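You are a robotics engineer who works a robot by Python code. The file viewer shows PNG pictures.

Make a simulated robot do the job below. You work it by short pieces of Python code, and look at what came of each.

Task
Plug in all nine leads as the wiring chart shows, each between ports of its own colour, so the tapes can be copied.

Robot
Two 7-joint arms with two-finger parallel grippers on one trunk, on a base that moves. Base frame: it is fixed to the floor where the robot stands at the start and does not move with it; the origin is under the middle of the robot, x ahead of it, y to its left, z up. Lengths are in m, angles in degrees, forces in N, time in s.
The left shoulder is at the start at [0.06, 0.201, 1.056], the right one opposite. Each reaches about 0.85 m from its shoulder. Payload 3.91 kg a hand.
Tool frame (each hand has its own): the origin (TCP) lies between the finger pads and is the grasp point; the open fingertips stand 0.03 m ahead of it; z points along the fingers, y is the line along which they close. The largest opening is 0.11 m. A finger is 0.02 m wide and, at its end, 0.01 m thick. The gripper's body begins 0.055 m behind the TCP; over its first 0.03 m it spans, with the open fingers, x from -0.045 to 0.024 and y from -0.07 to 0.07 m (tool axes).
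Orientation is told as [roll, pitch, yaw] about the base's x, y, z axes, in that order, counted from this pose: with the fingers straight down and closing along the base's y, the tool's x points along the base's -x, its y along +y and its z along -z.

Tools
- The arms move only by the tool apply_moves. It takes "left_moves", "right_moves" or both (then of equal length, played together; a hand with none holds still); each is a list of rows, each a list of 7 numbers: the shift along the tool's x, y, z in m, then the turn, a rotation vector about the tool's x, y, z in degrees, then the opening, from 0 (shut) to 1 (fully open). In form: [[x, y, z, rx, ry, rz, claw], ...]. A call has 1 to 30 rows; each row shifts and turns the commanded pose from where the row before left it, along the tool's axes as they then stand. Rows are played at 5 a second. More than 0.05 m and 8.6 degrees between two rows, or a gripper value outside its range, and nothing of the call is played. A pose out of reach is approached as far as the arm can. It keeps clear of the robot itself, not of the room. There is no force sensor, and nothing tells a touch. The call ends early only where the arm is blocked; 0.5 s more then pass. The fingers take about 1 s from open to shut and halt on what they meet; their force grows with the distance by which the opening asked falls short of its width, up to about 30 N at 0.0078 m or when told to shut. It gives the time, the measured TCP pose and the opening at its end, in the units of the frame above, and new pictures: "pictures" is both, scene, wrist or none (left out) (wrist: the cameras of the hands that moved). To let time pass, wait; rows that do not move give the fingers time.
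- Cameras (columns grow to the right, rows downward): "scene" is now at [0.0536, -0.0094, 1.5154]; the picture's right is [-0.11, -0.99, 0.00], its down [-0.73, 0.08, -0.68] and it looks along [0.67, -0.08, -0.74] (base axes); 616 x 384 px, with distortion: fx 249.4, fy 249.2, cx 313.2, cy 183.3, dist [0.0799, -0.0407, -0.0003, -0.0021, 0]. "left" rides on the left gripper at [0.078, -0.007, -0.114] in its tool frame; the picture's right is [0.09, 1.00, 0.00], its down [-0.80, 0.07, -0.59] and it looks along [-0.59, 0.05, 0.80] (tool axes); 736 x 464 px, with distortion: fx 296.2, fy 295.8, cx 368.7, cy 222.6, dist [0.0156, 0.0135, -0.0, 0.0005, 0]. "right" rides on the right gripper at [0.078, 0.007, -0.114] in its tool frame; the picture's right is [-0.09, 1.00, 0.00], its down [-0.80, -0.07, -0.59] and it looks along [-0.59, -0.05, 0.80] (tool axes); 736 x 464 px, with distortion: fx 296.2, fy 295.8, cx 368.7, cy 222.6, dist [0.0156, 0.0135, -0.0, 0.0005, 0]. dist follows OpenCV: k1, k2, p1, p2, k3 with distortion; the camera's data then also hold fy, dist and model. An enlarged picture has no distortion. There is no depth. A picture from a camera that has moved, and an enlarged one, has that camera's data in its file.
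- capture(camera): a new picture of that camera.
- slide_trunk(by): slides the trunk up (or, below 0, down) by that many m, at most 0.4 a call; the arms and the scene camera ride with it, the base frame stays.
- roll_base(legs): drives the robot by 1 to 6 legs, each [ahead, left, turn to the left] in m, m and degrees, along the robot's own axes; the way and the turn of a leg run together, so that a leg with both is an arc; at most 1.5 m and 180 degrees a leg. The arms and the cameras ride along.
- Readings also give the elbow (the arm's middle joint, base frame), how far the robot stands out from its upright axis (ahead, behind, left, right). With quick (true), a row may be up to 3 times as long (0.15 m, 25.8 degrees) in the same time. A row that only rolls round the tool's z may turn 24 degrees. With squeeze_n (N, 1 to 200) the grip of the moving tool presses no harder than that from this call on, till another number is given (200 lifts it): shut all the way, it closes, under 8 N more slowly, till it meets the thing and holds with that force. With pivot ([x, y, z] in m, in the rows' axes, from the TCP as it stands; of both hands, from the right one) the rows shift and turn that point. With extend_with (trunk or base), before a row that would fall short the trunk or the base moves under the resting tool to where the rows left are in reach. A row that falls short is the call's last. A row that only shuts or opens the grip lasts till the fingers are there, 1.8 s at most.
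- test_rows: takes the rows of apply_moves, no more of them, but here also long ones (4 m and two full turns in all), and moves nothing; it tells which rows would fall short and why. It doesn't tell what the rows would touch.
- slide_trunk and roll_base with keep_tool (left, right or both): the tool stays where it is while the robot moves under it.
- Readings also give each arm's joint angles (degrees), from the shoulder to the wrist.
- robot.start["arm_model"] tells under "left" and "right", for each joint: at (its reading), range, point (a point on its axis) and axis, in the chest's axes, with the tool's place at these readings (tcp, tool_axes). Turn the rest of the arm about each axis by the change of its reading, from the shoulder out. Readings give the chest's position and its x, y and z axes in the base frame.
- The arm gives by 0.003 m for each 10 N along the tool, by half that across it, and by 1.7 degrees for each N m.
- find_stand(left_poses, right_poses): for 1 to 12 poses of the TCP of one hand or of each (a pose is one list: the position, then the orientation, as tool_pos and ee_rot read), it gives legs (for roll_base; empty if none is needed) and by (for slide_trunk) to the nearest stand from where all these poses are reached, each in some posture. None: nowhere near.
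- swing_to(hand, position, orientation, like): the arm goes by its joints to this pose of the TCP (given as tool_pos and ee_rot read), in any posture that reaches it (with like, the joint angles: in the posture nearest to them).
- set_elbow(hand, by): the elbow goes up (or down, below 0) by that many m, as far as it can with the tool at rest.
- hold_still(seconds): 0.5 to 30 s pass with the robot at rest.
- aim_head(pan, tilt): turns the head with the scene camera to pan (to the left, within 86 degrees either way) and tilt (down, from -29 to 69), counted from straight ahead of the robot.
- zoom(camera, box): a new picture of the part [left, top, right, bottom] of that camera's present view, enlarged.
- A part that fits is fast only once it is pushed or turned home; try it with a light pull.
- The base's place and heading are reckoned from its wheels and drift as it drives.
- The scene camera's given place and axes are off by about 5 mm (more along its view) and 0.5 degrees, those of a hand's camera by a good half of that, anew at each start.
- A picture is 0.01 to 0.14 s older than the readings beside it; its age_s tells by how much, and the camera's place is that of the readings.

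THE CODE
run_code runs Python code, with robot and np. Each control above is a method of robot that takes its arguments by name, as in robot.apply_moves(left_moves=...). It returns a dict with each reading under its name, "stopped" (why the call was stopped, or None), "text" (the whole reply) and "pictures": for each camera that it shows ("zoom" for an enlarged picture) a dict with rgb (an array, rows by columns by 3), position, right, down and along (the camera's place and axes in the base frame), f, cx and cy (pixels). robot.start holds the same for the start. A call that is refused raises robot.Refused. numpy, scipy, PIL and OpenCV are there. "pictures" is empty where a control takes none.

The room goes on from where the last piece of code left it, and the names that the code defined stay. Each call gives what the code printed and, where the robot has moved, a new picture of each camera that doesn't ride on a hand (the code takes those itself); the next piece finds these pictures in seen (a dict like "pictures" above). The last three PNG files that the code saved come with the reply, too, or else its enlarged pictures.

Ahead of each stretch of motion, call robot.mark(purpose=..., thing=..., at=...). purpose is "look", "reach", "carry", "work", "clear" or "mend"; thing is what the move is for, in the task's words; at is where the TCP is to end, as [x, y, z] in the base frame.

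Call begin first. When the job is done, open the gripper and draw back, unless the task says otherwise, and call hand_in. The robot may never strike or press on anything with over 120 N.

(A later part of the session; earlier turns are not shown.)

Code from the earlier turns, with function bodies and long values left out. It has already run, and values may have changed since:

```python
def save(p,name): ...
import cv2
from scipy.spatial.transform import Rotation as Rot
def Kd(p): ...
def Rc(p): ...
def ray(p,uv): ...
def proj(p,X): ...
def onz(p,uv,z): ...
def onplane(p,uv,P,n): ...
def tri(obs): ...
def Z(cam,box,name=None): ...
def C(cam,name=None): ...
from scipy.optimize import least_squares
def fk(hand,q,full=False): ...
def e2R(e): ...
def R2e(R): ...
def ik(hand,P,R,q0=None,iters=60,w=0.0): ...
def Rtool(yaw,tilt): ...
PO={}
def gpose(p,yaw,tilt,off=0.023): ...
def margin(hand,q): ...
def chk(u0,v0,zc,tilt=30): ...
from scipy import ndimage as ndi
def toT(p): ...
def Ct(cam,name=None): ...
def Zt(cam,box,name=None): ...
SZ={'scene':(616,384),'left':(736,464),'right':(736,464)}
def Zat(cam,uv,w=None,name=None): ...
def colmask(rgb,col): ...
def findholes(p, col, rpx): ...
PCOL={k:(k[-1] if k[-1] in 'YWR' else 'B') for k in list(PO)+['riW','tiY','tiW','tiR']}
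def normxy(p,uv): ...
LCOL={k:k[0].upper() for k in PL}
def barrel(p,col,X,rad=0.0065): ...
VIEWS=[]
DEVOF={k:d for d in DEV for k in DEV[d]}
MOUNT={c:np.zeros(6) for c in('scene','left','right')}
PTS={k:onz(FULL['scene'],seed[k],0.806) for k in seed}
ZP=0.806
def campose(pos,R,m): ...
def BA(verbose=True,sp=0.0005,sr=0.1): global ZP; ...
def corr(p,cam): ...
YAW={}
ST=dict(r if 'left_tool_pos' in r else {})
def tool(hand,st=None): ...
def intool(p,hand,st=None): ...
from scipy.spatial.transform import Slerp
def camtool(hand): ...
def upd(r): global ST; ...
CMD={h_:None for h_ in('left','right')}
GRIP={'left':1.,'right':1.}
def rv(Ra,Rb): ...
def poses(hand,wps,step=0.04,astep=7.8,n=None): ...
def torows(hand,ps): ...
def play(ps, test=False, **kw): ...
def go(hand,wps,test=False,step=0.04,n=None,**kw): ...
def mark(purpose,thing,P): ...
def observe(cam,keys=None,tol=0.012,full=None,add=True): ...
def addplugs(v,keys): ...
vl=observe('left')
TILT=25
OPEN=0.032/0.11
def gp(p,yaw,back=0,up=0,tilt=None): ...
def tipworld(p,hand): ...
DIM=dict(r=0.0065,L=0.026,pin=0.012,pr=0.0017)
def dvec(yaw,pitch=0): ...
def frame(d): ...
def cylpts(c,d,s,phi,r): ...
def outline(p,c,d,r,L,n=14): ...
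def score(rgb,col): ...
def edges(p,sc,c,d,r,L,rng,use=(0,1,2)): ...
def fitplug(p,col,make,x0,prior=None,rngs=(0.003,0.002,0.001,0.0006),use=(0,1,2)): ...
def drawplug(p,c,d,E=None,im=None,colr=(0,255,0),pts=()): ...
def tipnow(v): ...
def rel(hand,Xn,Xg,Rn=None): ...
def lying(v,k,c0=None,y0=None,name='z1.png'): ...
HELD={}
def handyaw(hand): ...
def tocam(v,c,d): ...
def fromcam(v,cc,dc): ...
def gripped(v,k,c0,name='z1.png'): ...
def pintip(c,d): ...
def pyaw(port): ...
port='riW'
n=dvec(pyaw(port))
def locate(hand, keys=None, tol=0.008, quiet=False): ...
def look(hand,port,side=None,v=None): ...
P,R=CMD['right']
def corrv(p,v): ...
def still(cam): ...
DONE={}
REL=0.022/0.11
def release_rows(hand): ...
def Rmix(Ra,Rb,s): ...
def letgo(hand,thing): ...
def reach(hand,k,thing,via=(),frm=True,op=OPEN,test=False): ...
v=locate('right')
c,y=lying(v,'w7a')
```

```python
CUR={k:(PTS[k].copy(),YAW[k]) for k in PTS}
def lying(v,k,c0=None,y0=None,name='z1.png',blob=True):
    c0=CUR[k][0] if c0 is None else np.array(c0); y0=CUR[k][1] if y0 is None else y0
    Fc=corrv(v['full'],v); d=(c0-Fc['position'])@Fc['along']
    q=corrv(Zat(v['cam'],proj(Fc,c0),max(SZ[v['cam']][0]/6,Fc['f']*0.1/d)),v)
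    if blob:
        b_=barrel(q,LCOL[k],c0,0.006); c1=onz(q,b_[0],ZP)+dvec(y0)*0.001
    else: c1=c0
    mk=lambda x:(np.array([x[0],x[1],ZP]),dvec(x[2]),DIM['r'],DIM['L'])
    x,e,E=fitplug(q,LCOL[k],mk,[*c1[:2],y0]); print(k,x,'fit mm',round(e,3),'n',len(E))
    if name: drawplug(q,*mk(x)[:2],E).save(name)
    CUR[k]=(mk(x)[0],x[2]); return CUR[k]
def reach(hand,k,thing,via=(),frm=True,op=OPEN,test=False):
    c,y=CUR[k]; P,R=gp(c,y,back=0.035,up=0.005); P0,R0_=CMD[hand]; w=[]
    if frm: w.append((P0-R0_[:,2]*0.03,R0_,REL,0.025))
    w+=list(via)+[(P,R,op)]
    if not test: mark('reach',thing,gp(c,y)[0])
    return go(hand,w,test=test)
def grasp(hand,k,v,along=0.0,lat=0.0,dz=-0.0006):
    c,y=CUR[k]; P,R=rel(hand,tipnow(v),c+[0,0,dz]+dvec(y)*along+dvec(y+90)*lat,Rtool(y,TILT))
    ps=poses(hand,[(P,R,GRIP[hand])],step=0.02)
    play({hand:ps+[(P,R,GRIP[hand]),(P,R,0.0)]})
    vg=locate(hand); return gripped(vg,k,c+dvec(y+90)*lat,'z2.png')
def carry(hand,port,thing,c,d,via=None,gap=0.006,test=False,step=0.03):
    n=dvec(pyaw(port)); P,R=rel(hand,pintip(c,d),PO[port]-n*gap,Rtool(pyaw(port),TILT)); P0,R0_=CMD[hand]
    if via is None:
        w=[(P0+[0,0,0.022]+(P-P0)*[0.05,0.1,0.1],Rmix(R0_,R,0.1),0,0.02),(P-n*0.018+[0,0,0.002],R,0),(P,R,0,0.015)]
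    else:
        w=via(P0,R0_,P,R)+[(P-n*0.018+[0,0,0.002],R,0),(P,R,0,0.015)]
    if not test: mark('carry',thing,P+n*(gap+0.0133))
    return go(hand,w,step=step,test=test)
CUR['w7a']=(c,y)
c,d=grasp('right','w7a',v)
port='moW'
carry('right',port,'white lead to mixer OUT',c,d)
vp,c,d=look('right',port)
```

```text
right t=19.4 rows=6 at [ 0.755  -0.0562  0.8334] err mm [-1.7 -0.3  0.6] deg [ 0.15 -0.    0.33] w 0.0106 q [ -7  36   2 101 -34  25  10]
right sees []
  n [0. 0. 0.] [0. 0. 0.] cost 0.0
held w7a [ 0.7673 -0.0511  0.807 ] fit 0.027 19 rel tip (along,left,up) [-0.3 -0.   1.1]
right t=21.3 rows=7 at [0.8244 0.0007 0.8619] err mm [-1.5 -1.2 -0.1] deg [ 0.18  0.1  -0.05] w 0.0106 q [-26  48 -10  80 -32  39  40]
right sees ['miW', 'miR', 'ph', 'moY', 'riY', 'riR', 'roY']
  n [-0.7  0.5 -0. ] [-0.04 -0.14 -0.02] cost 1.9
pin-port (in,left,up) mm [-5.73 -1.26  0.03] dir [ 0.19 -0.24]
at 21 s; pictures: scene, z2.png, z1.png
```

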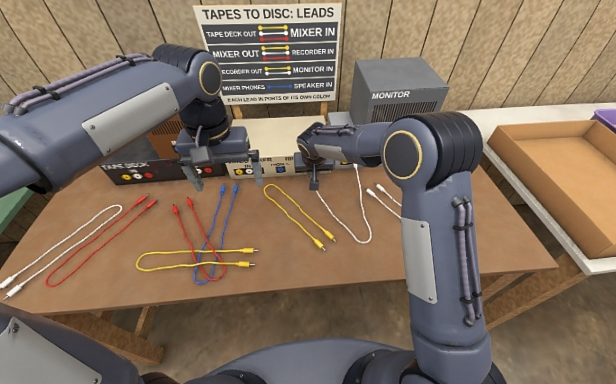

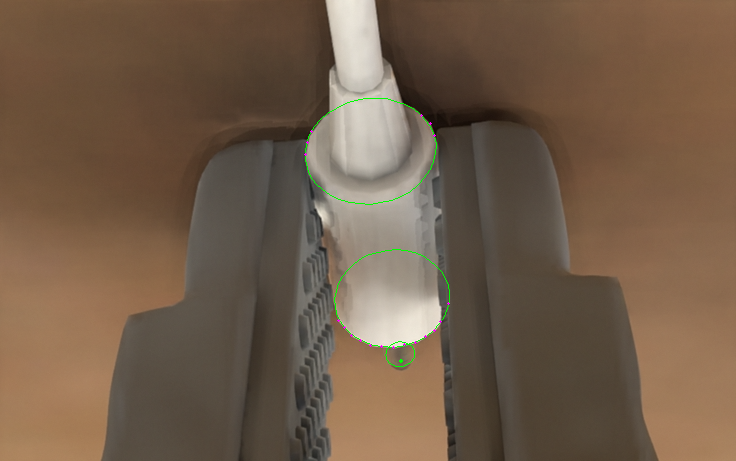

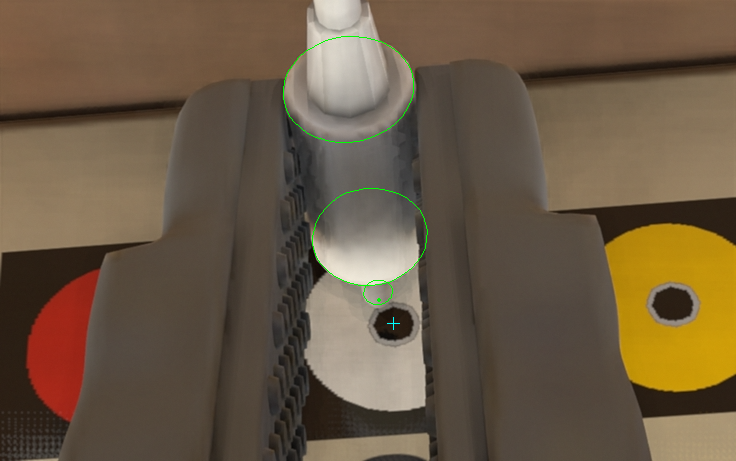

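```python
HOME=0.01335
def push(hand,port,thing,c,d,over=0.0046,side=None):
    n=dvec(pyaw(port)); P,R=rel(hand,pintip(c,d),PO[port]); mark('work',thing,P+n*HOME)
    play({hand:[(P+n*s,R,0) for s in(-0.0035,-0.001,0.002,0.007,0.012,0.016,HOME+over)]})
    HELD[hand]['P']=P
    v,c,d=look(hand,port,side); dep=(pintip(c,d)-PO[port])@n
    return dep
def pull(hand,port,amt=0.0022):
    n=dvec(pyaw(port)); P=HELD[hand]['P']; R=CMD[hand][1]
    play({hand:[(P+n*s,R,0) for s in(HOME+0.0005,HOME-amt)]})
    v,c,d=look(hand,port); dep=(pintip(c,d)-PO[port])@n
    if dep>HOME-0.0009: DONE[HELD[hand]['k']]=port; print('FAST',DONE)
    else: print('NOT FAST',dep)
    return dep
dep=push('right',port,'white lead into mixer OUT',c,d)
if dep>0.0125: pull('right',port)
```

```text
right t=23.0 rows=7 at [0.8426 0.0016 0.8624] err mm [-7.  -1.2  0.4] deg [ 0.24  1.   -0.14] w 0.0106 q [-24  50  -8  74 -30  42  36]
right sees ['miR', 'ph', 'moY', 'riY', 'riR']
  n [-1.5  0.7  0.8] [-0.04 -0.06 -0.02] cost 2.8
pin-port (in,left,up) mm [12.67  0.21  0.12] dir [ 0.19 -1.06]
right t=23.5 rows=2 at [0.8423 0.0016 0.8621] err mm [-0.5 -1.3  0.1] deg [ 0.34  0.2  -0.14] w 0.0106 q [-24  50  -9  76 -31  41  37]
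right sees ['miR', 'ph', 'moY', 'riY', 'riR']
  n [-1.   0.6  0.6] [-0.03 -0.02 -0.05] cost 1.7
pin-port (in,left,up) mm [12.66  0.22  0.31] dir [ 0.19 -0.22]
FAST {'w7b': 'riW', 'w7a': 'moW'}
at 24 s; pictures: scene, z1.png
```

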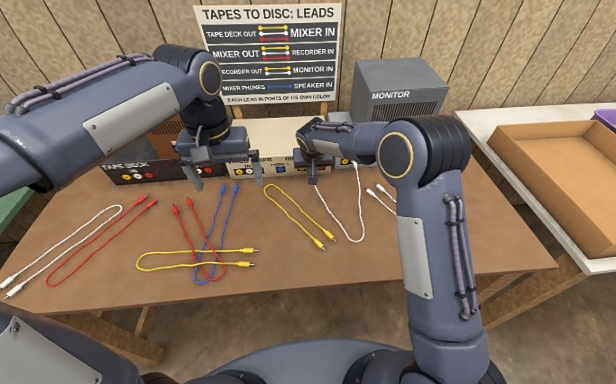

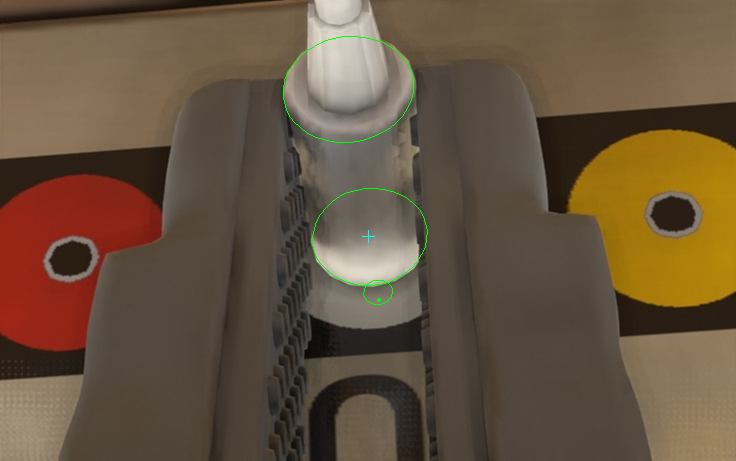

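```python
def camdelta(v,P0R0,P1R1):
    # camera pose of view v carried along a commanded move
    q=corrv(v['full'],v); (P0,Ra),(P1,Rb)=P0R0,P1R1; D=Rb@Ra.T
    return P1+D@(q['position']-P0),D@Rc(q)
def locate(hand,keys=None,tol=0.008,prior=None):
    v=observe(hand,keys=keys,tol=tol); ks=list(v['obs'])
    def res(n):
        pos,R=campose(v['pos'],v['R'],MOUNT[hand]+n); r=list(n[:3]/0.0008)+list(n[3:]/np.radians(0.1))
        if prior is not None: r+=list((pos-prior[0])/0.0004)+list(rv(prior[1],R)/np.radians(0.1))
        for k in ks:
            Y=(PO[k]-pos)@R; r+=list((Y[:2]/Y[2]-v['obs'][k][0])*v['obs'][k][1]/0.7)
        return np.array(r)
    s=least_squares(res,np.zeros(6),loss='soft_l1',f_scale=2,x_scale=0.001); v['n']=s.x; v['cmd']=CMD[hand]
    print('  n',np.round(s.x[:3]*1000,1),np.round(np.degrees(s.x[3:]),2),'cost',round(s.cost,1)); return v
def grasp(hand,k,v,along=0.0,lat=0.0,dz=-0.0004):
    c,y=CUR[k]; old=CMD[hand]; P,R=rel(hand,tipnow(v),c+[0,0,dz]+dvec(y)*along+dvec(y+90)*lat,Rtool(y,TILT))
    ps=poses(hand,[(P,R,GRIP[hand])],step=0.02)
    play({hand:ps+[(P,R,GRIP[hand]),(P,R,0.0)]})
    vg=locate(hand,prior=camdelta(v,old,CMD[hand])); return gripped(vg,k,c+dvec(y+90)*lat,'z2.png')
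det=BA(sp=0.0008)
CUR['y9a']=(PTS['y9a'].copy(),4.0)
letgo('right','white lead at mixer OUT')
r=reach('right','y9a','yellow lead, first plug',via=[(*gp([0.815,-0.17,0.872],2),OPEN)])
v=locate('right'); c,y=lying(v,'y9a'); save(v['full'],'r.png')
```

```text
cost 35.4 n 552 zp 0.8058
scene [ 0.5  0.9 -1.1] [ 0.16 -0.61 -0.23] sd [1.7 2.1 1.7] [0.13 0.12 0.1 ]
left [ 0.5 -0.6  0.4] [ 0.11  0.13 -0.33] sd [1.3 1.5 1.4] [0.14 0.1  0.11]
right [-1.2 -2.9 -1.6] [-0.02 -0.02  0.1 ] sd [1.  1.6 1.1] [0.1  0.09 0.07]
tape [0.8854 0.8353] yaw 1.94 sd [0.0014 0.0022 0.0018]
mix [0.8709 0.835 ] yaw -0.57 sd [0.001  0.0019 0.0017]
rec [0.8865 0.8351] yaw -0.57 sd [0.0009 0.002  0.0017]
mon [0.8865 0.93  ] yaw -0.61 sd [0.0009 0.0077 0.0017]
sp [0.8974 0.9204] yaw -0.0 sd [0.03   0.04   0.0302]
 n right [0.4 0.4 0.8] [-0.02  0.02  0.05]
 n right [ 0.8 -0.1 -1. ] [ 0.01  0.05 -0.01]
 n right [ 0.1 -0.6  0.7] [0.03 0.01 0.05]
 n right [-0.1  0.2 -0.3] [-0.02 -0.1  -0.02]
 n right [-0.9  0.4  0.5] [-0.02 -0.03 -0.02]
 n right [-0.4  0.3  0.3] [-0.01  0.01 -0.05]
right t=24.9 rows=1 at [0.8411 0.0023 0.8617] err mm [-1.7 -0.6 -0.3] deg [ 0.34  0.2  -0.14] w 0.0218 q [-24  50  -9  76 -31  40  38]
right t=28.1 rows=11 at [ 0.7874 -0.306   0.8696] err mm [-1.7  0.3 -0.1] deg [ 0.03 -0.    0.27] w 0.0318 q [ 18  30   2  87 -17  35 -13]
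right sees ['riY', 'riR', 'roR']
  n [-1.3  0.3 -0.6] [-0.02 -0.03  0.02] cost 1.6
y9a [ 0.8172 -0.3042  3.0327] fit mm 0.068 n 48
at 28 s; pictures: scene, z1.png, r.png
```

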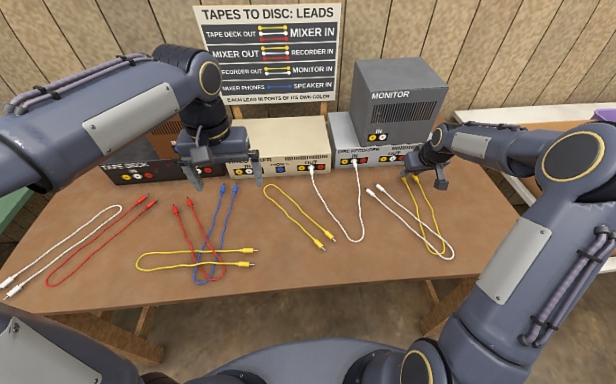

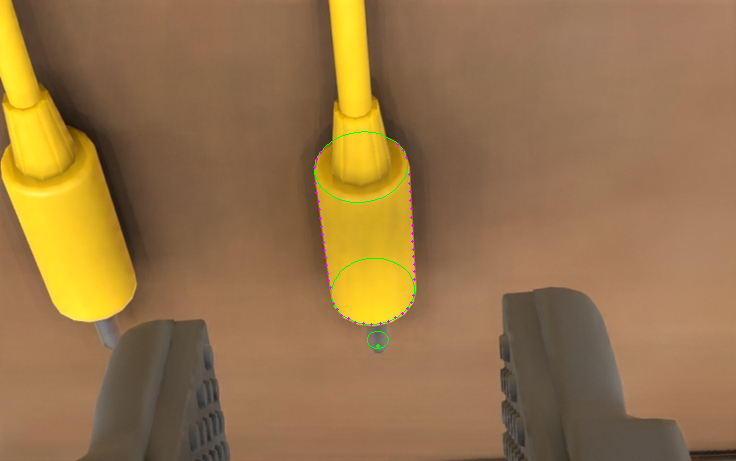

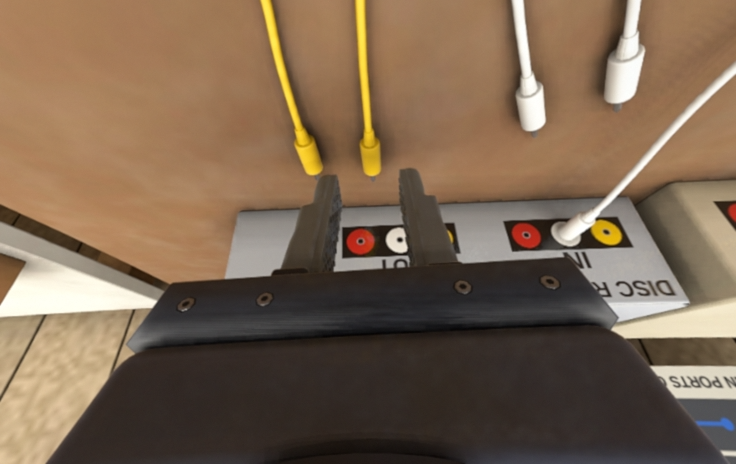

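```python
def refit(hand,v,apply=True):
    # has the plug sagged in the grip? fit a small drop, pitch and side shift
    c,d=fromcam(v,*HELD[hand]['cd']); a,b=frame(d); z=corrv(Zat(hand,proj(corrv(v['full'],v),c+d*0.008),130),v)
    mk=lambda x:(c+b*x[0]+a*x[2],(d+b*x[1])/np.hypot(1,x[1]),DIM['r'],DIM['L'])
    x,e,E=fitplug(z,LCOL[HELD[hand]['k']],mk,[0,0,0],prior=lambda x:np.array([x[0]/0.0003,x[1]/0.012,x[2]/0.0002]),rngs=(0.001,0.0005),use=(1,2))
    print('  in-grip change: up mm',round(x[0]*1000,2),'pitch',round(np.degrees(x[1]),2),'left',round(x[2]*1000,2),'fit',round(e,3),len(E))
    return x,mk(x)[:2]
c,d=grasp('right','y9a',v)
port='roY'
carry('right',port,'yellow lead to recorder OUT',c,d)
vp,c,d=look('right',port); x,_=refit('right',vp)
```

```text
right t=30.2 rows=6 at [ 0.8039 -0.304   0.8331] err mm [-0.4 -0.1 -0.7] deg [-0.21  0.1  -0.24] w 0.0109 q [ 18  35   0  85 -18  31 -12]
right sees ['riY']
  n [0.2 0.8 0.3] [-0.04 -0.12  0.13] cost 7.4
held y9a [ 0.816  -0.3031  0.8058] fit 0.048 18 rel tip (along,left,up) [-1.1 -0.   0. ]
right t=31.8 rows=6 at [ 0.8411 -0.2507  0.8626] err mm [-1.3 -0.3 -0.4] deg [0.31 0.   0.03] w 0.0109 q [  6  38  -5  79 -21  36   2]
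right sees ['riY', 'riR', 'roR']
  n [-0.4  0.5  1.2] [-0.02 -0.03  0.09] cost 1.8
pin-port (in,left,up) mm [-5.86 -0.4   0.12] dir [-0.14  0.14]
  in-grip change: up mm -0.03 pitch -1.29 left -0.03 fit 0.029 18
at 32 s; pictures: scene, z2.png, z1.png
```

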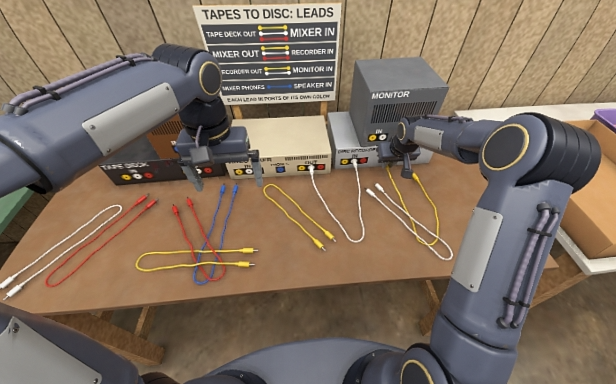

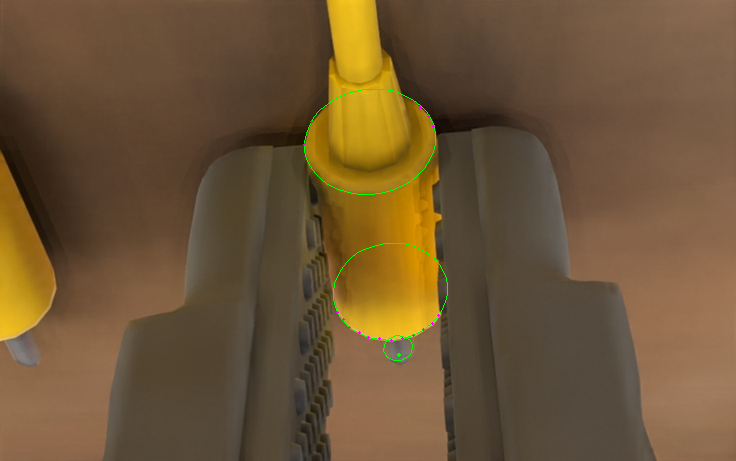

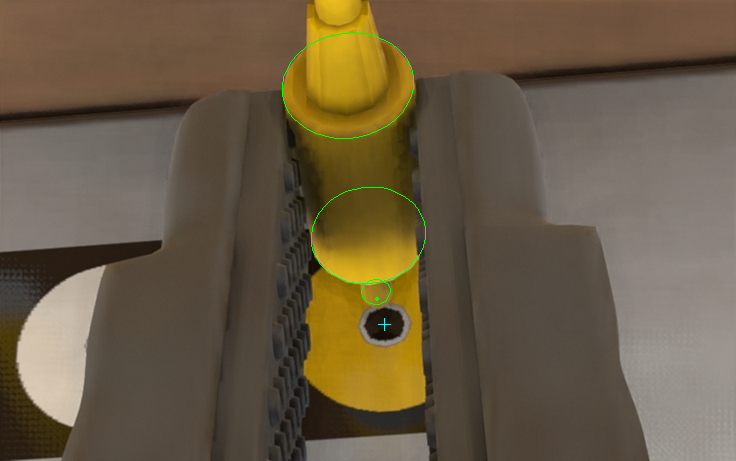

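```python
def plugin(hand,port,thing,c,d,side=None):
    dep=push(hand,port,thing,c,d,side=side)
    if dep>0.0122:
        HELD[hand]['dep']=dep; return pull(hand,port)
    print('NOT HOME'); return dep
def pull(hand,port,amt=0.0022):
    n=dvec(pyaw(port)); P=HELD[hand]['P']; R=CMD[hand][1]; h0=HELD[hand]['dep']
    play({hand:[(P+n*s,R,0) for s in(h0+0.0005,h0-amt)]})
    v,c,d=look(hand,port); dep=(pintip(c,d)-PO[port])@n
    if dep>h0-0.0006: DONE[HELD[hand]['k']]=port; print('FAST',DONE); return True
    print('NOT FAST',dep); return False
ok=plugin('right',port,'yellow lead into recorder OUT',c,d)
vl=still('left')
for k in('w8a','w8b'): lying(vl,k,name='z2.png')
```

```text
right t=33.5 rows=7 at [ 0.8596 -0.2512  0.8636] err mm [-6.6 -0.9  0.7] deg [0.31 0.7  0.03] w 0.0109 q [  6  41  -4  73 -20  40   1]
right sees ['riY', 'riR', 'roW', 'roR']
  n [ 0.4 -0.   1. ] [-0.    0.01  0.01] cost 0.8
pin-port (in,left,up) mm [12.37  0.04  0.39] dir [-0.   -0.64]
right t=34.3 rows=2 at [ 0.859  -0.2511  0.8633] err mm [ 0.6 -0.9  0.4] deg [ 0.27 -0.4  -0.06] w 0.0109 q [  6  40  -4  74 -20  38   1]
right sees ['riY', 'riR', 'roR']
  n [0.8 0.4 0. ] [-0.02  0.01 -0.01] cost 0.8
pin-port (in,left,up) mm [12.42  0.    0.7 ] dir [0.01 0.36]
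FAST {'w7b': 'riW', 'w7a': 'moW', 'y9a': 'roY'}
w8a [ 0.7668 -0.1806 30.7047] fit mm 0.054 n 39
w8b [ 0.786  -0.2144 22.9356] fit mm 0.131 n 45
at 34 s; pictures: scene, z1.png, z2.png
```

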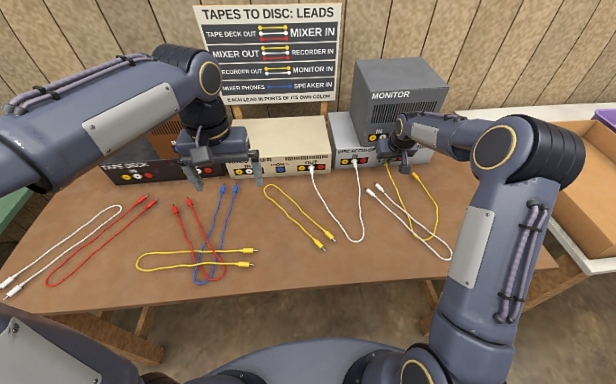

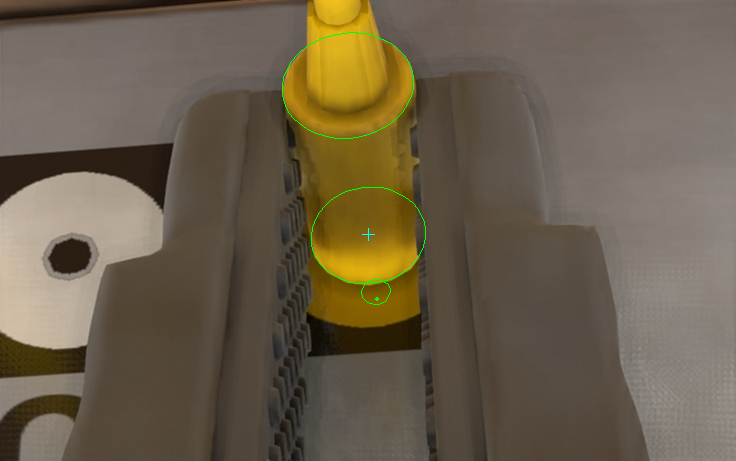

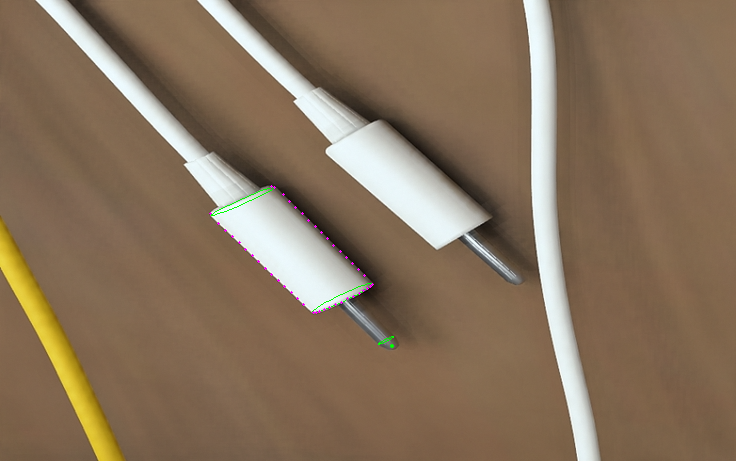

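```python
def depth(c,d,port,v):
    n=dvec(pyaw(port)); e=pintip(c,d)-PO[port]; o=corrv(v['full'],v)['position']; w=c+d*DIM['L']/2-o
    return (e-w*e[2]/w[2])@n
def push(hand,port,thing,c,d,over=0.0043,side=None):
    n=dvec(pyaw(port)); P,R=rel(hand,pintip(c,d),PO[port]); mark('work',thing,P+n*HOME)
    play({hand:[(P+n*s,R,0) for s in(-0.0035,-0.001,0.002,0.007,0.012,0.016,HOME+over)]})
    HELD[hand]['P']=P
    v,c,d=look(hand,port,side); dep=(pintip(c,d)-PO[port])@n; print('  depth by the picture',round(depth(c,d,port,v)*1000,2))
    return dep,depth(c,d,port,v)
def plugin(hand,port,thing,c,d,side=None):
    dep,d2=push(hand,port,thing,c,d,side=side); HELD[hand]['dep']=dep
    if dep>0.0115 and d2>0.0123: return pull(hand,port)
    print('NOT HOME'); return False
BIAS={'right':0.0006,'left':0.0003}
_gripped=gripped
def gripped(v,k,c0,name='z1.png'):
    _gripped(v,k,c0,name); h_=v['cam']; cc,dc=HELD[h_]['cd']; HELD[h_]['cd']=(cc*(1+BIAS[h_]/np.linalg.norm(cc)),dc)
    return fromcam(v,*HELD[h_]['cd'])
letgo('right','yellow lead at recorder OUT')
r=reach('right','w8a','white lead, first plug')
v=locate('right'); c,y=lying(v,'w8a'); save(v['full'],'r.png')
```

```text
right t=35.1 rows=1 at [ 0.857  -0.2499  0.8641] err mm [-1.3  0.3  1.2] deg [ 0.27  0.1  -0.06] w 0.0218 q [  6  40  -4  74 -20  38   1]
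right t=37.3 rows=7 at [ 0.7412 -0.1946  0.8702] err mm [-1.9 -0.   0.5] deg [ 0.24 -0.1   0.1 ] w 0.0348 q [ 19  25  13 100 -17  34 -30]
right sees ['roW', 'roR']
  n [-0.8 -0.2 -0.1] [ 0.01 -0.05  0.02] cost 0.7
w8a [ 0.7658 -0.1788 31.2351] fit mm 0.09 n 48
at 37 s; pictures: scene, z1.png, r.png
```

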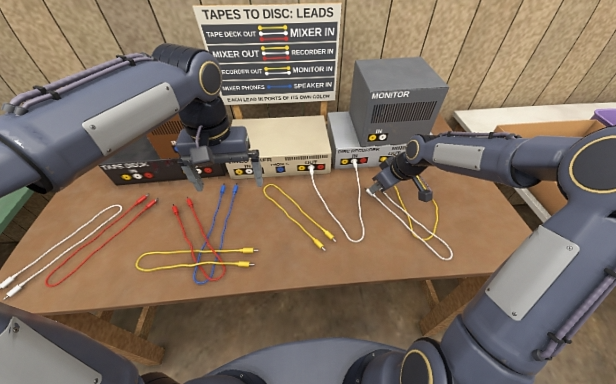

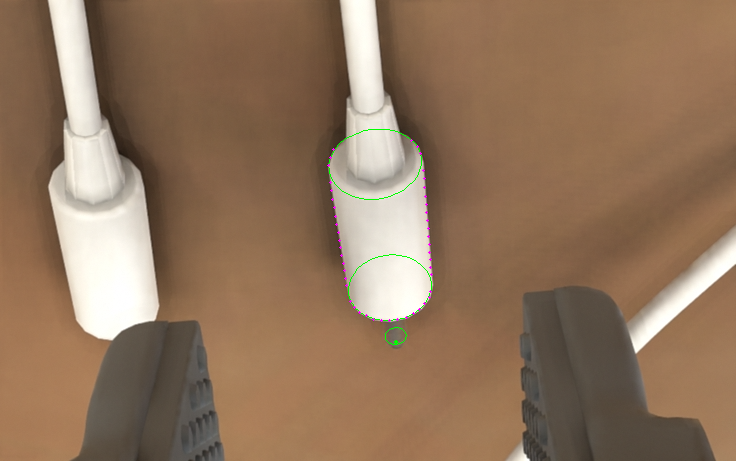

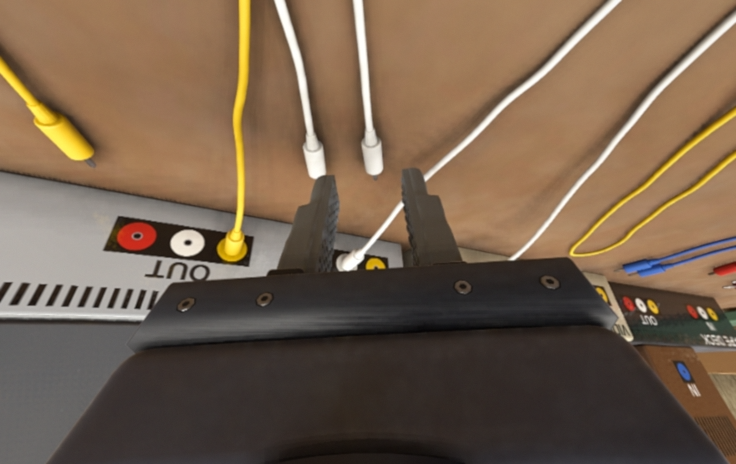

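```python
c,d=grasp('right','w8a',v)
port='roW'
carry('right',port,'white lead to recorder OUT',c,d,via=lambda P0,Ra,P,R:[(P0+[0.003,-0.004,0.028],Rmix(Ra,R,0.1),0,0.02),(P+[-0.045,0.022,0.02],Rmix(Ra,R,0.85),0)])
vp,c,d=look('right',port); x,_=refit('right',vp)
```

```text
right t=39.2 rows=6 at [ 0.7539 -0.1854  0.8338] err mm [-1.8 -0.6  1. ] deg [0.06 0.2  0.12] w 0.0107 q [ 17  31  12  99 -19  29 -28]
right sees ['roW', 'roR']
  n [-0.5 -1.5  0.5] [ 0.04  0.04 -0.05] cost 3.6
held w8a [ 0.7655 -0.1787  0.8058] fit 0.042 19 rel tip (along,left,up) [-0.3 -0.   0.6]
right t=41.6 rows=9 at [ 0.8406 -0.2832  0.8616] err mm [-1.2 -0.8 -0.8] deg [-0.    0.1   0.21] w 0.0111 q [ 11  38  -2  76 -19  38  -3]
right sees ['riY', 'riR', 'roY']
  n [-8.3  1.3 -9. ] [-0.05 -0.06 -0.02] cost 100.6
pin-port (in,left,up) mm [-12.55  -8.35   4.43] dir [-0.16  0.06]
  in-grip change: up mm -0.06 pitch 0.63 left -0.02 fit 0.039 20
at 42 s; pictures: scene, z2.png, z1.png
```

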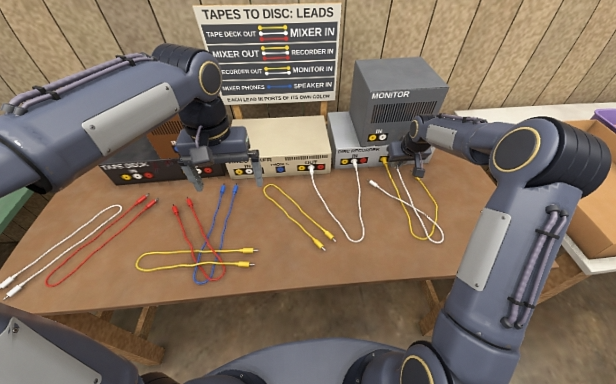

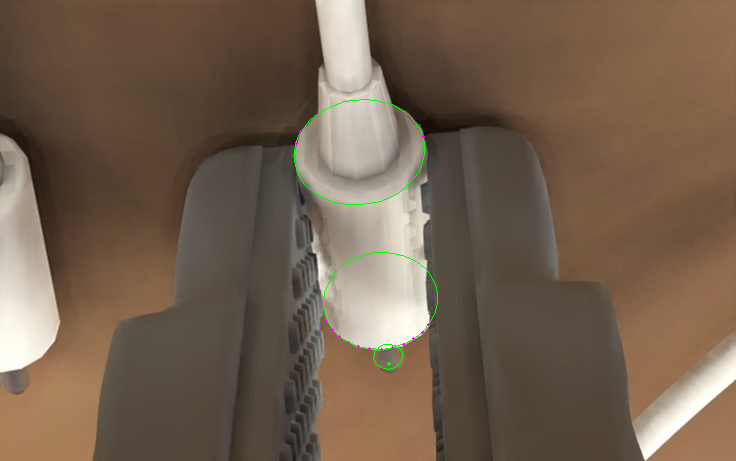

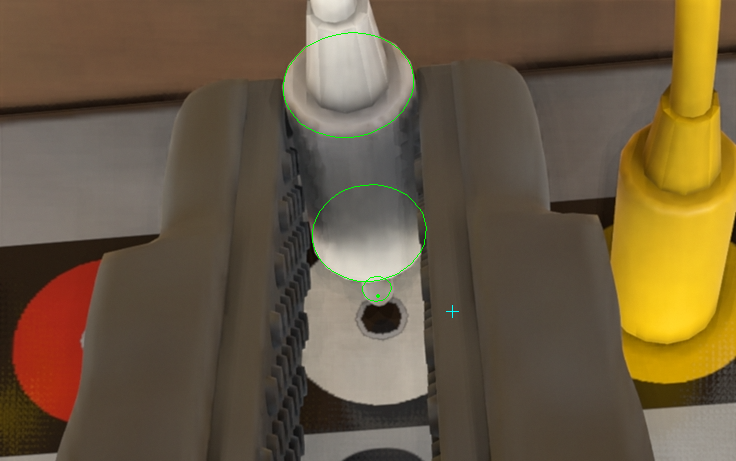

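```python
VIEWS[-1]['obs'].pop('roY',None)
def freeports(): return [k for k in DEVOF if k not in DONE.values()]
def holeedge(v,port):
    # the target hole between the fingers: fit its dark disc's rim
    Fc=corrv(v['full'],v); zr=Zat(v['cam'],proj(Fc,PO[port]),123); z=corrv(zr,v); X=PO[port]; px=z['f']/((X-z['position'])@z['along'])
    g=ndi.gaussian_filter(z['rgb'].astype(float).max(2),1.0); u=proj(z,X); n=dvec(pyaw(port)); ph=np.linspace(0,2*np.pi,32,endpoint=False)
    def ring(r): return proj(z,cylpts(X,n,np.zeros(32),ph,r))-u
    a0,a1,a2=ring(0.0008),ring(0.0018),ring(0.0026); best=None
    sm=lambda Q:ndi.map_coordinates(g,[Q[:,1],Q[:,0]],order=1,mode='nearest')
    for dx in np.arange(-3*px,3*px,2):
        for dy in np.arange(-3*px,3*px,2):
            o=u+[dx,dy]; s=np.median(sm(o+a2))-0.5*(sm(o+a1).mean()+sm(o+a0).mean())
            if best is None or s>best[0]: best=(s,o)
    o=best[1]; a=ring(0.00215)
    for it in range(2):
        ts=np.arange(0.7,1.3,0.01); Q=o+a[:,None]*ts[None,:,None]; pf=ndi.map_coordinates(g,[Q[...,1],Q[...,0]],order=1); gr=np.gradient(pf,axis=1)
        t=ts[gr.argmax(1)]; N=a/np.linalg.norm(a,axis=1)[:,None]; dr=(t-1)*np.linalg.norm(a,axis=1)
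        s=least_squares(lambda x:dr-N@x[:2]-x[2]*np.linalg.norm(a,axis=1),[0,0,0],loss='cauchy',f_scale=0.8); o=o+s.x[:2]
    if best[0]>25 and abs(s.x[2])<0.12 and np.median(abs(s.fun))<0.8:
        v['obs'][port]=(normxy(zr,o),z['f']/px/0.00015); return True
    print('  target hole not found',best[0],s.x,np.median(abs(s.fun))); return False
def solve_n(v,prior=None):
    hand=v['cam']; ks=[k for k in v['obs'] if k in DEVOF]
    def res(n):
        pos,R=campose(v['pos'],v['R'],MOUNT[hand]+n); r=list(n[:3]/0.0008)+list(n[3:]/np.radians(0.1))
        if prior is not None: r+=list((pos-prior[0])/0.0004)+list(rv(prior[1],R)/np.radians(0.1))
        for k in ks:
            Y=(PO[k]-pos)@R; r+=list((Y[:2]/Y[2]-v['obs'][k][0])*v['obs'][k][1]/0.7)
        return np.array(r)
    s=least_squares(res,np.zeros(6),loss='soft_l1',f_scale=2,x_scale=0.001); v['n']=s.x; v['cost']=s.cost
def locate(hand,keys=None,tol=0.005,prior=None,target=None):
    v=observe(hand,keys=keys or [k for k in freeports() if k!=target],tol=tol,add=False); solve_n(v,prior)
    if target and holeedge(v,target): solve_n(v,prior)
    v['cmd']=CMD.get(hand)
    if v['obs'] and v['cost']<15: VIEWS.append(v)
    print('  n',np.round(v['n'][:3]*1000,1),np.round(np.degrees(v['n'][3:]),2),'cost',round(v['cost'],1),list(v['obs'])); return v
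_observe=observe
def observe(*a,**k):
    import io,contextlib
    with contextlib.redirect_stdout(io.StringIO()): return _observe(*a,**k)
def aim(hand,port):
    v=locate(hand,target=port); v,c,d=look(hand,port,v=v); refit(hand,v); return v,c,d
_look=look
def look(hand,port,side=None,v=None):
    return _look(hand,port,side,v or locate(hand,keys=[k for k in freeports() if k!=port]))
VIEWS.pop()
vp,c,d=aim('right',port)
```

```text
Traceback (most recent call last):
  File "code39", line 48, in <module>
    vp,c,d=aim('right',port)
           ~~~^^^^^^^^^^^^^^
  File "code39", line 43, in aim
    v=locate(hand,target=port); v,c,d=look(hand,port,v=v); refit(hand,v); return v,c,d
  File "code39", line 34, in locate
    if target and holeedge(v,target): solve_n(v,prior)
                  ~~~~~~~~^^^^^^^^^^
  File "code39", line 13, in holeedge
    o=u+[dx,dy]; s=np.median(sm(o+a2))-0.5*(sm(o+a1).mean()+sm(o+a0).mean())
                   ~~~~~~~~~^^^^^^^^^^
<run_path>.BrokenOff: this piece has run for an hour
at 42 s; pictures: 394_zoom.png, 395_zoom.png, 396_zoom.png
```

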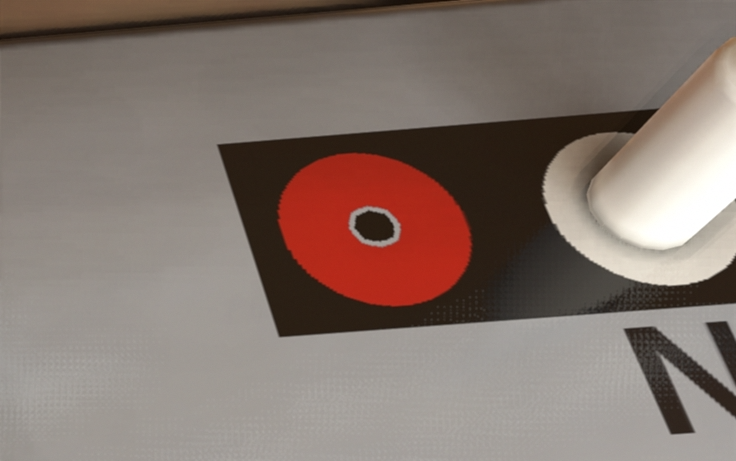

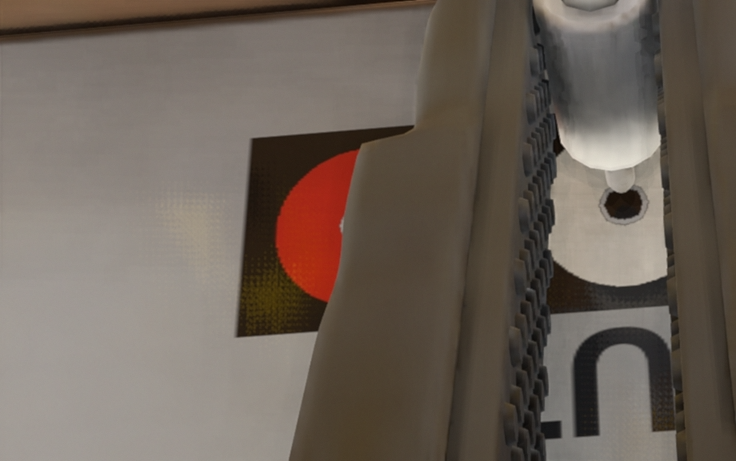

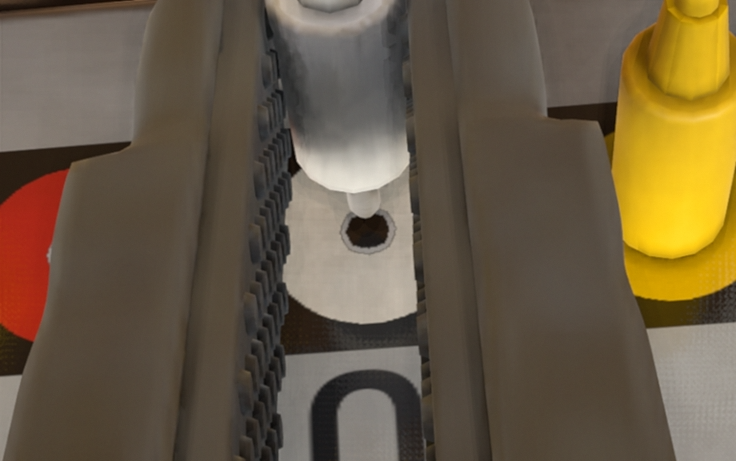

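```python
import time
def holeedge(v,port):
    Fc=corrv(v['full'],v); zr=Zat(v['cam'],proj(Fc,PO[port]),123); z=corrv(zr,v); X=PO[port]; px=z['f']/((X-z['position'])@z['along'])
    g=ndi.gaussian_filter(z['rgb'].astype(float).max(2),1.0); u=proj(z,X); n=dvec(pyaw(port)); ph=np.linspace(0,2*np.pi,32,endpoint=False)
    def ring(r): return proj(z,cylpts(X,n,np.zeros(32),ph,r))-u
    a0,a1,a2=ring(0.0008),ring(0.0018),ring(0.0026)
    gs=np.linspace(-0.003*px,0.003*px,31); O=u+np.stack(np.meshgrid(gs,gs),-1).reshape(-1,2)
    sm=lambda a:ndi.map_coordinates(g,[O[:,None,1]+a[None,:,1],O[:,None,0]+a[None,:,0]],order=1,mode='nearest')
    sc=np.median(sm(a2),axis=1)-0.5*(sm(a1).mean(1)+sm(a0).mean(1)); o=O[sc.argmax()]; a=ring(0.00215)
    for it in range(2):
        ts=np.arange(0.7,1.3,0.01); Q=o+a[:,None]*ts[None,:,None]; pf=ndi.map_coordinates(g,[Q[...,1],Q[...,0]],order=1); gr=np.gradient(pf,axis=1)
        t=ts[gr.argmax(1)]; N=a/np.linalg.norm(a,axis=1)[:,None]; dr=(t-1)*np.linalg.norm(a,axis=1)
        s=least_squares(lambda x:dr-N@x[:2]-x[2]*np.linalg.norm(a,axis=1),[0,0,0],loss='cauchy',f_scale=0.8,max_nfev=100); o=o+s.x[:2]
    if sc.max()>25 and abs(s.x[2])<0.12 and np.median(abs(s.fun))<0.9:
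        v['obs'][port]=(normxy(zr,o),z['f']/px/0.00015); return True
    print('  target hole not found',sc.max(),s.x,np.median(abs(s.fun))); return False
t0=time.time()
vp,c,d=aim('right',port); print(time.time()-t0)
```

```text
  n [0.3 0.6 0.6] [-0.03 -0.02 -0.01] cost 0.7 ['riY', 'riR', 'roW']
pin-port (in,left,up) mm [-3.84 -0.1  -0.54] dir [-0.13  0.04]
  in-grip change: up mm -0.05 pitch 0.56 left -0.01 fit 0.039 20
5.951936721801758
at 42 s; pictures: z1.png
```

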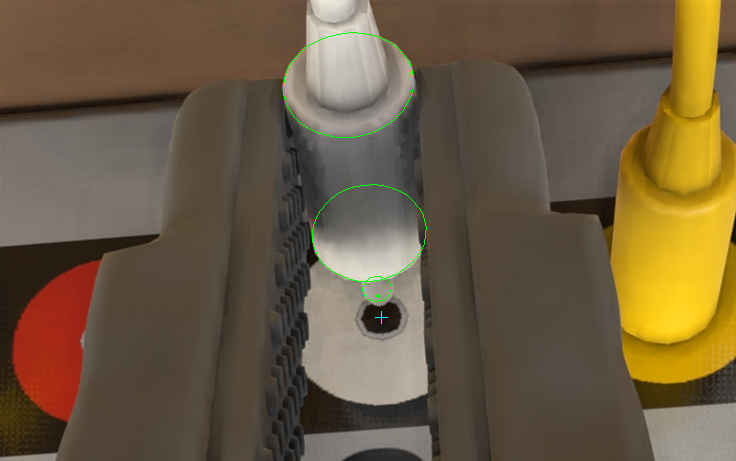

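```python
def push(hand,port,thing,c,d,over=0.0043,side=None):
    n=dvec(pyaw(port)); P,R=rel(hand,pintip(c,d),PO[port]); mark('work',thing,P+n*HOME); s0=(pintip(c,d)-PO[port])@n
    play({hand:[(P+n*s,R,0) for s in(s0*0.6,s0*0.2,0.002,0.007,0.012,0.016,HOME+over)]})
    HELD[hand]['P']=P
    v,c,d=look(hand,port,side); dep=(pintip(c,d)-PO[port])@n; print('  depth by the picture',round(depth(c,d,port,v)*1000,2))
    return dep,depth(c,d,port,v)
ok=plugin('right',port,'white lead into recorder OUT',c,d)
vl=still('left')
for k in('y6a','y6b'): lying(vl,k,name='z2.png')
save(vl['full'],'l.png')
```

```text
right t=43.3 rows=7 at [ 0.8579 -0.2833  0.8626] err mm [-5.4 -0.8 -0.3] deg [-0.1   0.8   0.21] w 0.0111 q [ 11  41  -2  71 -19  41  -4]
  n [-0.4 -0.2 -0.2] [ 0.01  0.01 -0.03] cost 0.3 ['riY', 'riR']
pin-port (in,left,up) mm [13.44 -0.09 -0.02] dir [-0.07 -0.68]
  depth by the picture 13.41
right t=44.1 rows=2 at [ 0.8575 -0.2832  0.8621] err mm [ 0.6 -0.8 -0.8] deg [-0.06 -0.    0.3 ] w 0.0111 q [ 10  40  -2  72 -19  39  -3]
  n [-0.2  0.6  0.4] [-0.03 -0.03  0.02] cost 0.6 ['riY', 'riR']
pin-port (in,left,up) mm [13.33 -0.21  0.22] dir [-0.19  0.25]
FAST {'w7b': 'riW', 'w7a': 'moW', 'y9a': 'roY', 'w8a': 'roW'}
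y6a [   0.5992    0.0057 -143.4606] fit mm 0.045 n 47
y6b [   0.6232   -0.0267 -143.4577] fit mm 0.028 n 48
at 44 s; pictures: scene, z1.png, z2.png, l.png
```

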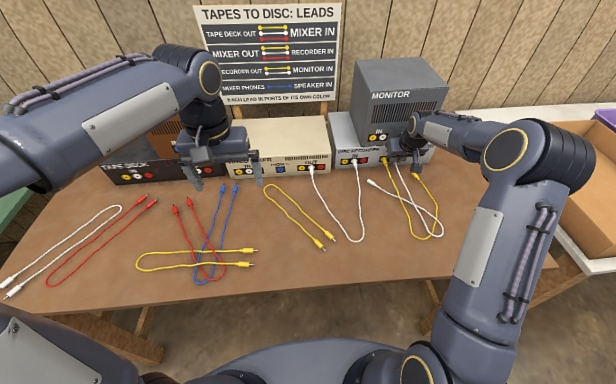

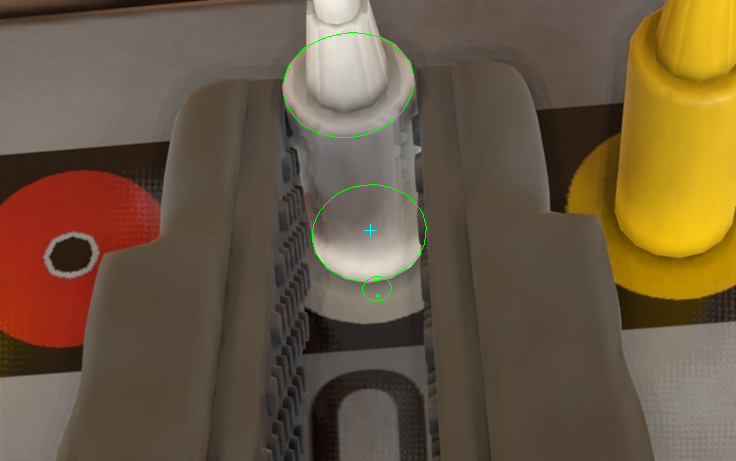

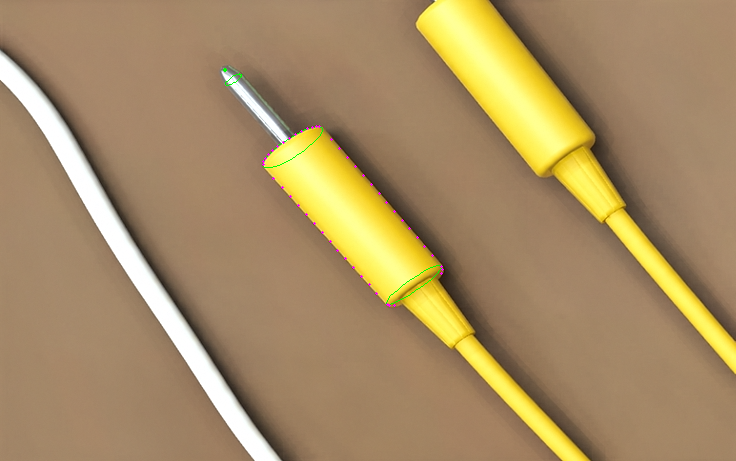

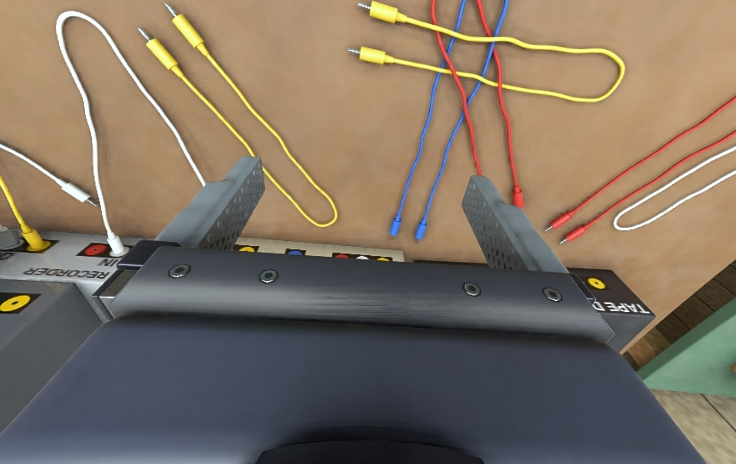

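```python
def guess(v,k,uv_rear,uv_front):
    Fc=corrv(v['full'],v); A=onz(Fc,uv_rear,ZP);B=onz(Fc,uv_front,ZP); CUR[k]=((A+B)/2,np.degrees(np.arctan2(*(B-A)[[1,0]]))); return CUR[k]
print(guess(vl,'w8b',(63,185),(87,198))); lying(vl,'w8b',name='z1.png')
vs=still('scene'); Zt('scene',[340,130,460,250],'z2.png')
```

```text
(array([ 0.8088, -0.1949,  0.8058]), np.float64(48.883768541356524))
w8b [ 0.8098 -0.194  39.4474] fit mm 0.083 n 41
at 44 s; pictures: z1.png, z2.png
```

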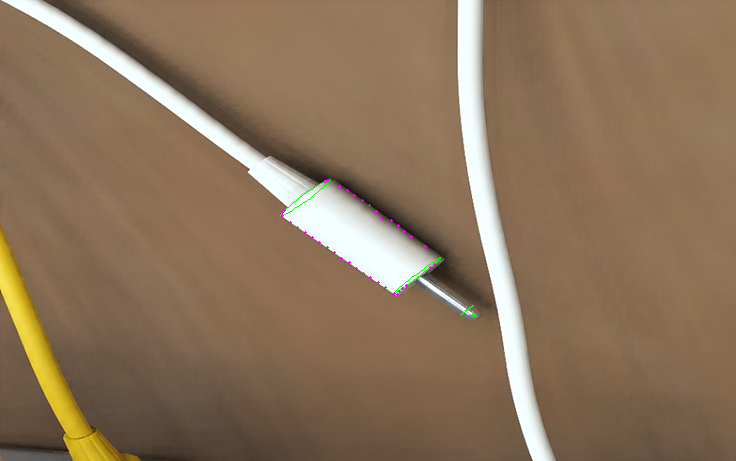

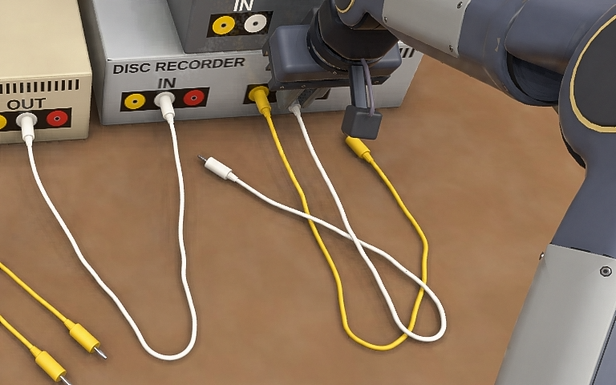

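```python
BODY={'right':np.array([(122,347),(170,280),(572,254),(622,322),(695,470),(42,470)],np.float32),'left':np.array([(92,297),(135,240),(592,273),(615,337),(720,470),(-10,470),(-10,432)],np.float32)}
def observe(cam,keys=None,tol=0.012,full=None,add=True):
    F=full or Ct(cam); Fc=corr(F,cam); W,H=SZ[cam]; obs={}; zs=[]
    for k in (keys or list(DEVOF)):
        X=PO[k]; d=(X-Fc['position'])@Fc['along']
        if d<0.05: continue
        uv=proj(Fc,X)
        if not(8<uv[0]<W-8 and 8<uv[1]<H-8): continue
        if cam!='scene' and cv2.pointPolygonTest(BODY[cam],(float(uv[0]),float(uv[1])),False)>0: continue
        z=None
        for zz in zs:
            u2=proj(corr(zz,cam),X); mg=0.014*zz['f']/d
            if mg<u2[0]<zz['rgb'].shape[1]-mg and mg<u2[1]<zz['rgb'].shape[0]-mg: z=zz;break
        if z is None: z=Zat(cam,uv,min(W,max(W/6,F['f']*0.09/d))); zs.append(z)
        pr=proj(corr(z,cam),X); rpx=0.0024*z['f']/d
        hs=[h_ for h_ in findholes(z,PCOL[k],rpx) if np.linalg.norm(h_[0]-pr)<(tol+0.005*d)*z['f']/d*(2.5 if k=='sp' else 1) and h_[1]>0.85]
        if hs: obs[k]=(normxy(z,hs[0][0]),min(z['f'],d/0.00015))
    v=dict(cam=cam,pos=F['position'].copy(),R=Rc(F),obs=obs,full=F,t=ST['time_s'])
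    if add and obs: VIEWS.append(v)
    return v
letgo('right','white lead at recorder OUT')
r=reach('right','w8b','white lead, second plug')
v=locate('right'); c,y=lying(v,'w8b'); save(v['full'],'r.png')
```

```text
right t=45.0 rows=1 at [ 0.8555 -0.2831  0.8637] err mm [-1.4 -0.7  0.8] deg [-0.06 -0.1   0.3 ] w 0.0221 q [ 11  40  -2  73 -19  39  -3]
right t=47.0 rows=8 at [ 0.7867 -0.2124  0.87  ] err mm [-1.9 -1.   0.3] deg [ 0.3  -0.1   0.22] w 0.0311 q [ 22  33  16  86 -14  42 -43]
  n [-1.1 -0.6  1.1] [ 0.03  0.01 -0.01] cost 2.3 ['tiY', 'tiW', 'tiR', 'tY', 'riY', 'roR']
w8b [ 0.8093 -0.1918 39.4892] fit mm 0.094 n 48
at 47 s; pictures: scene, z1.png, r.png
```

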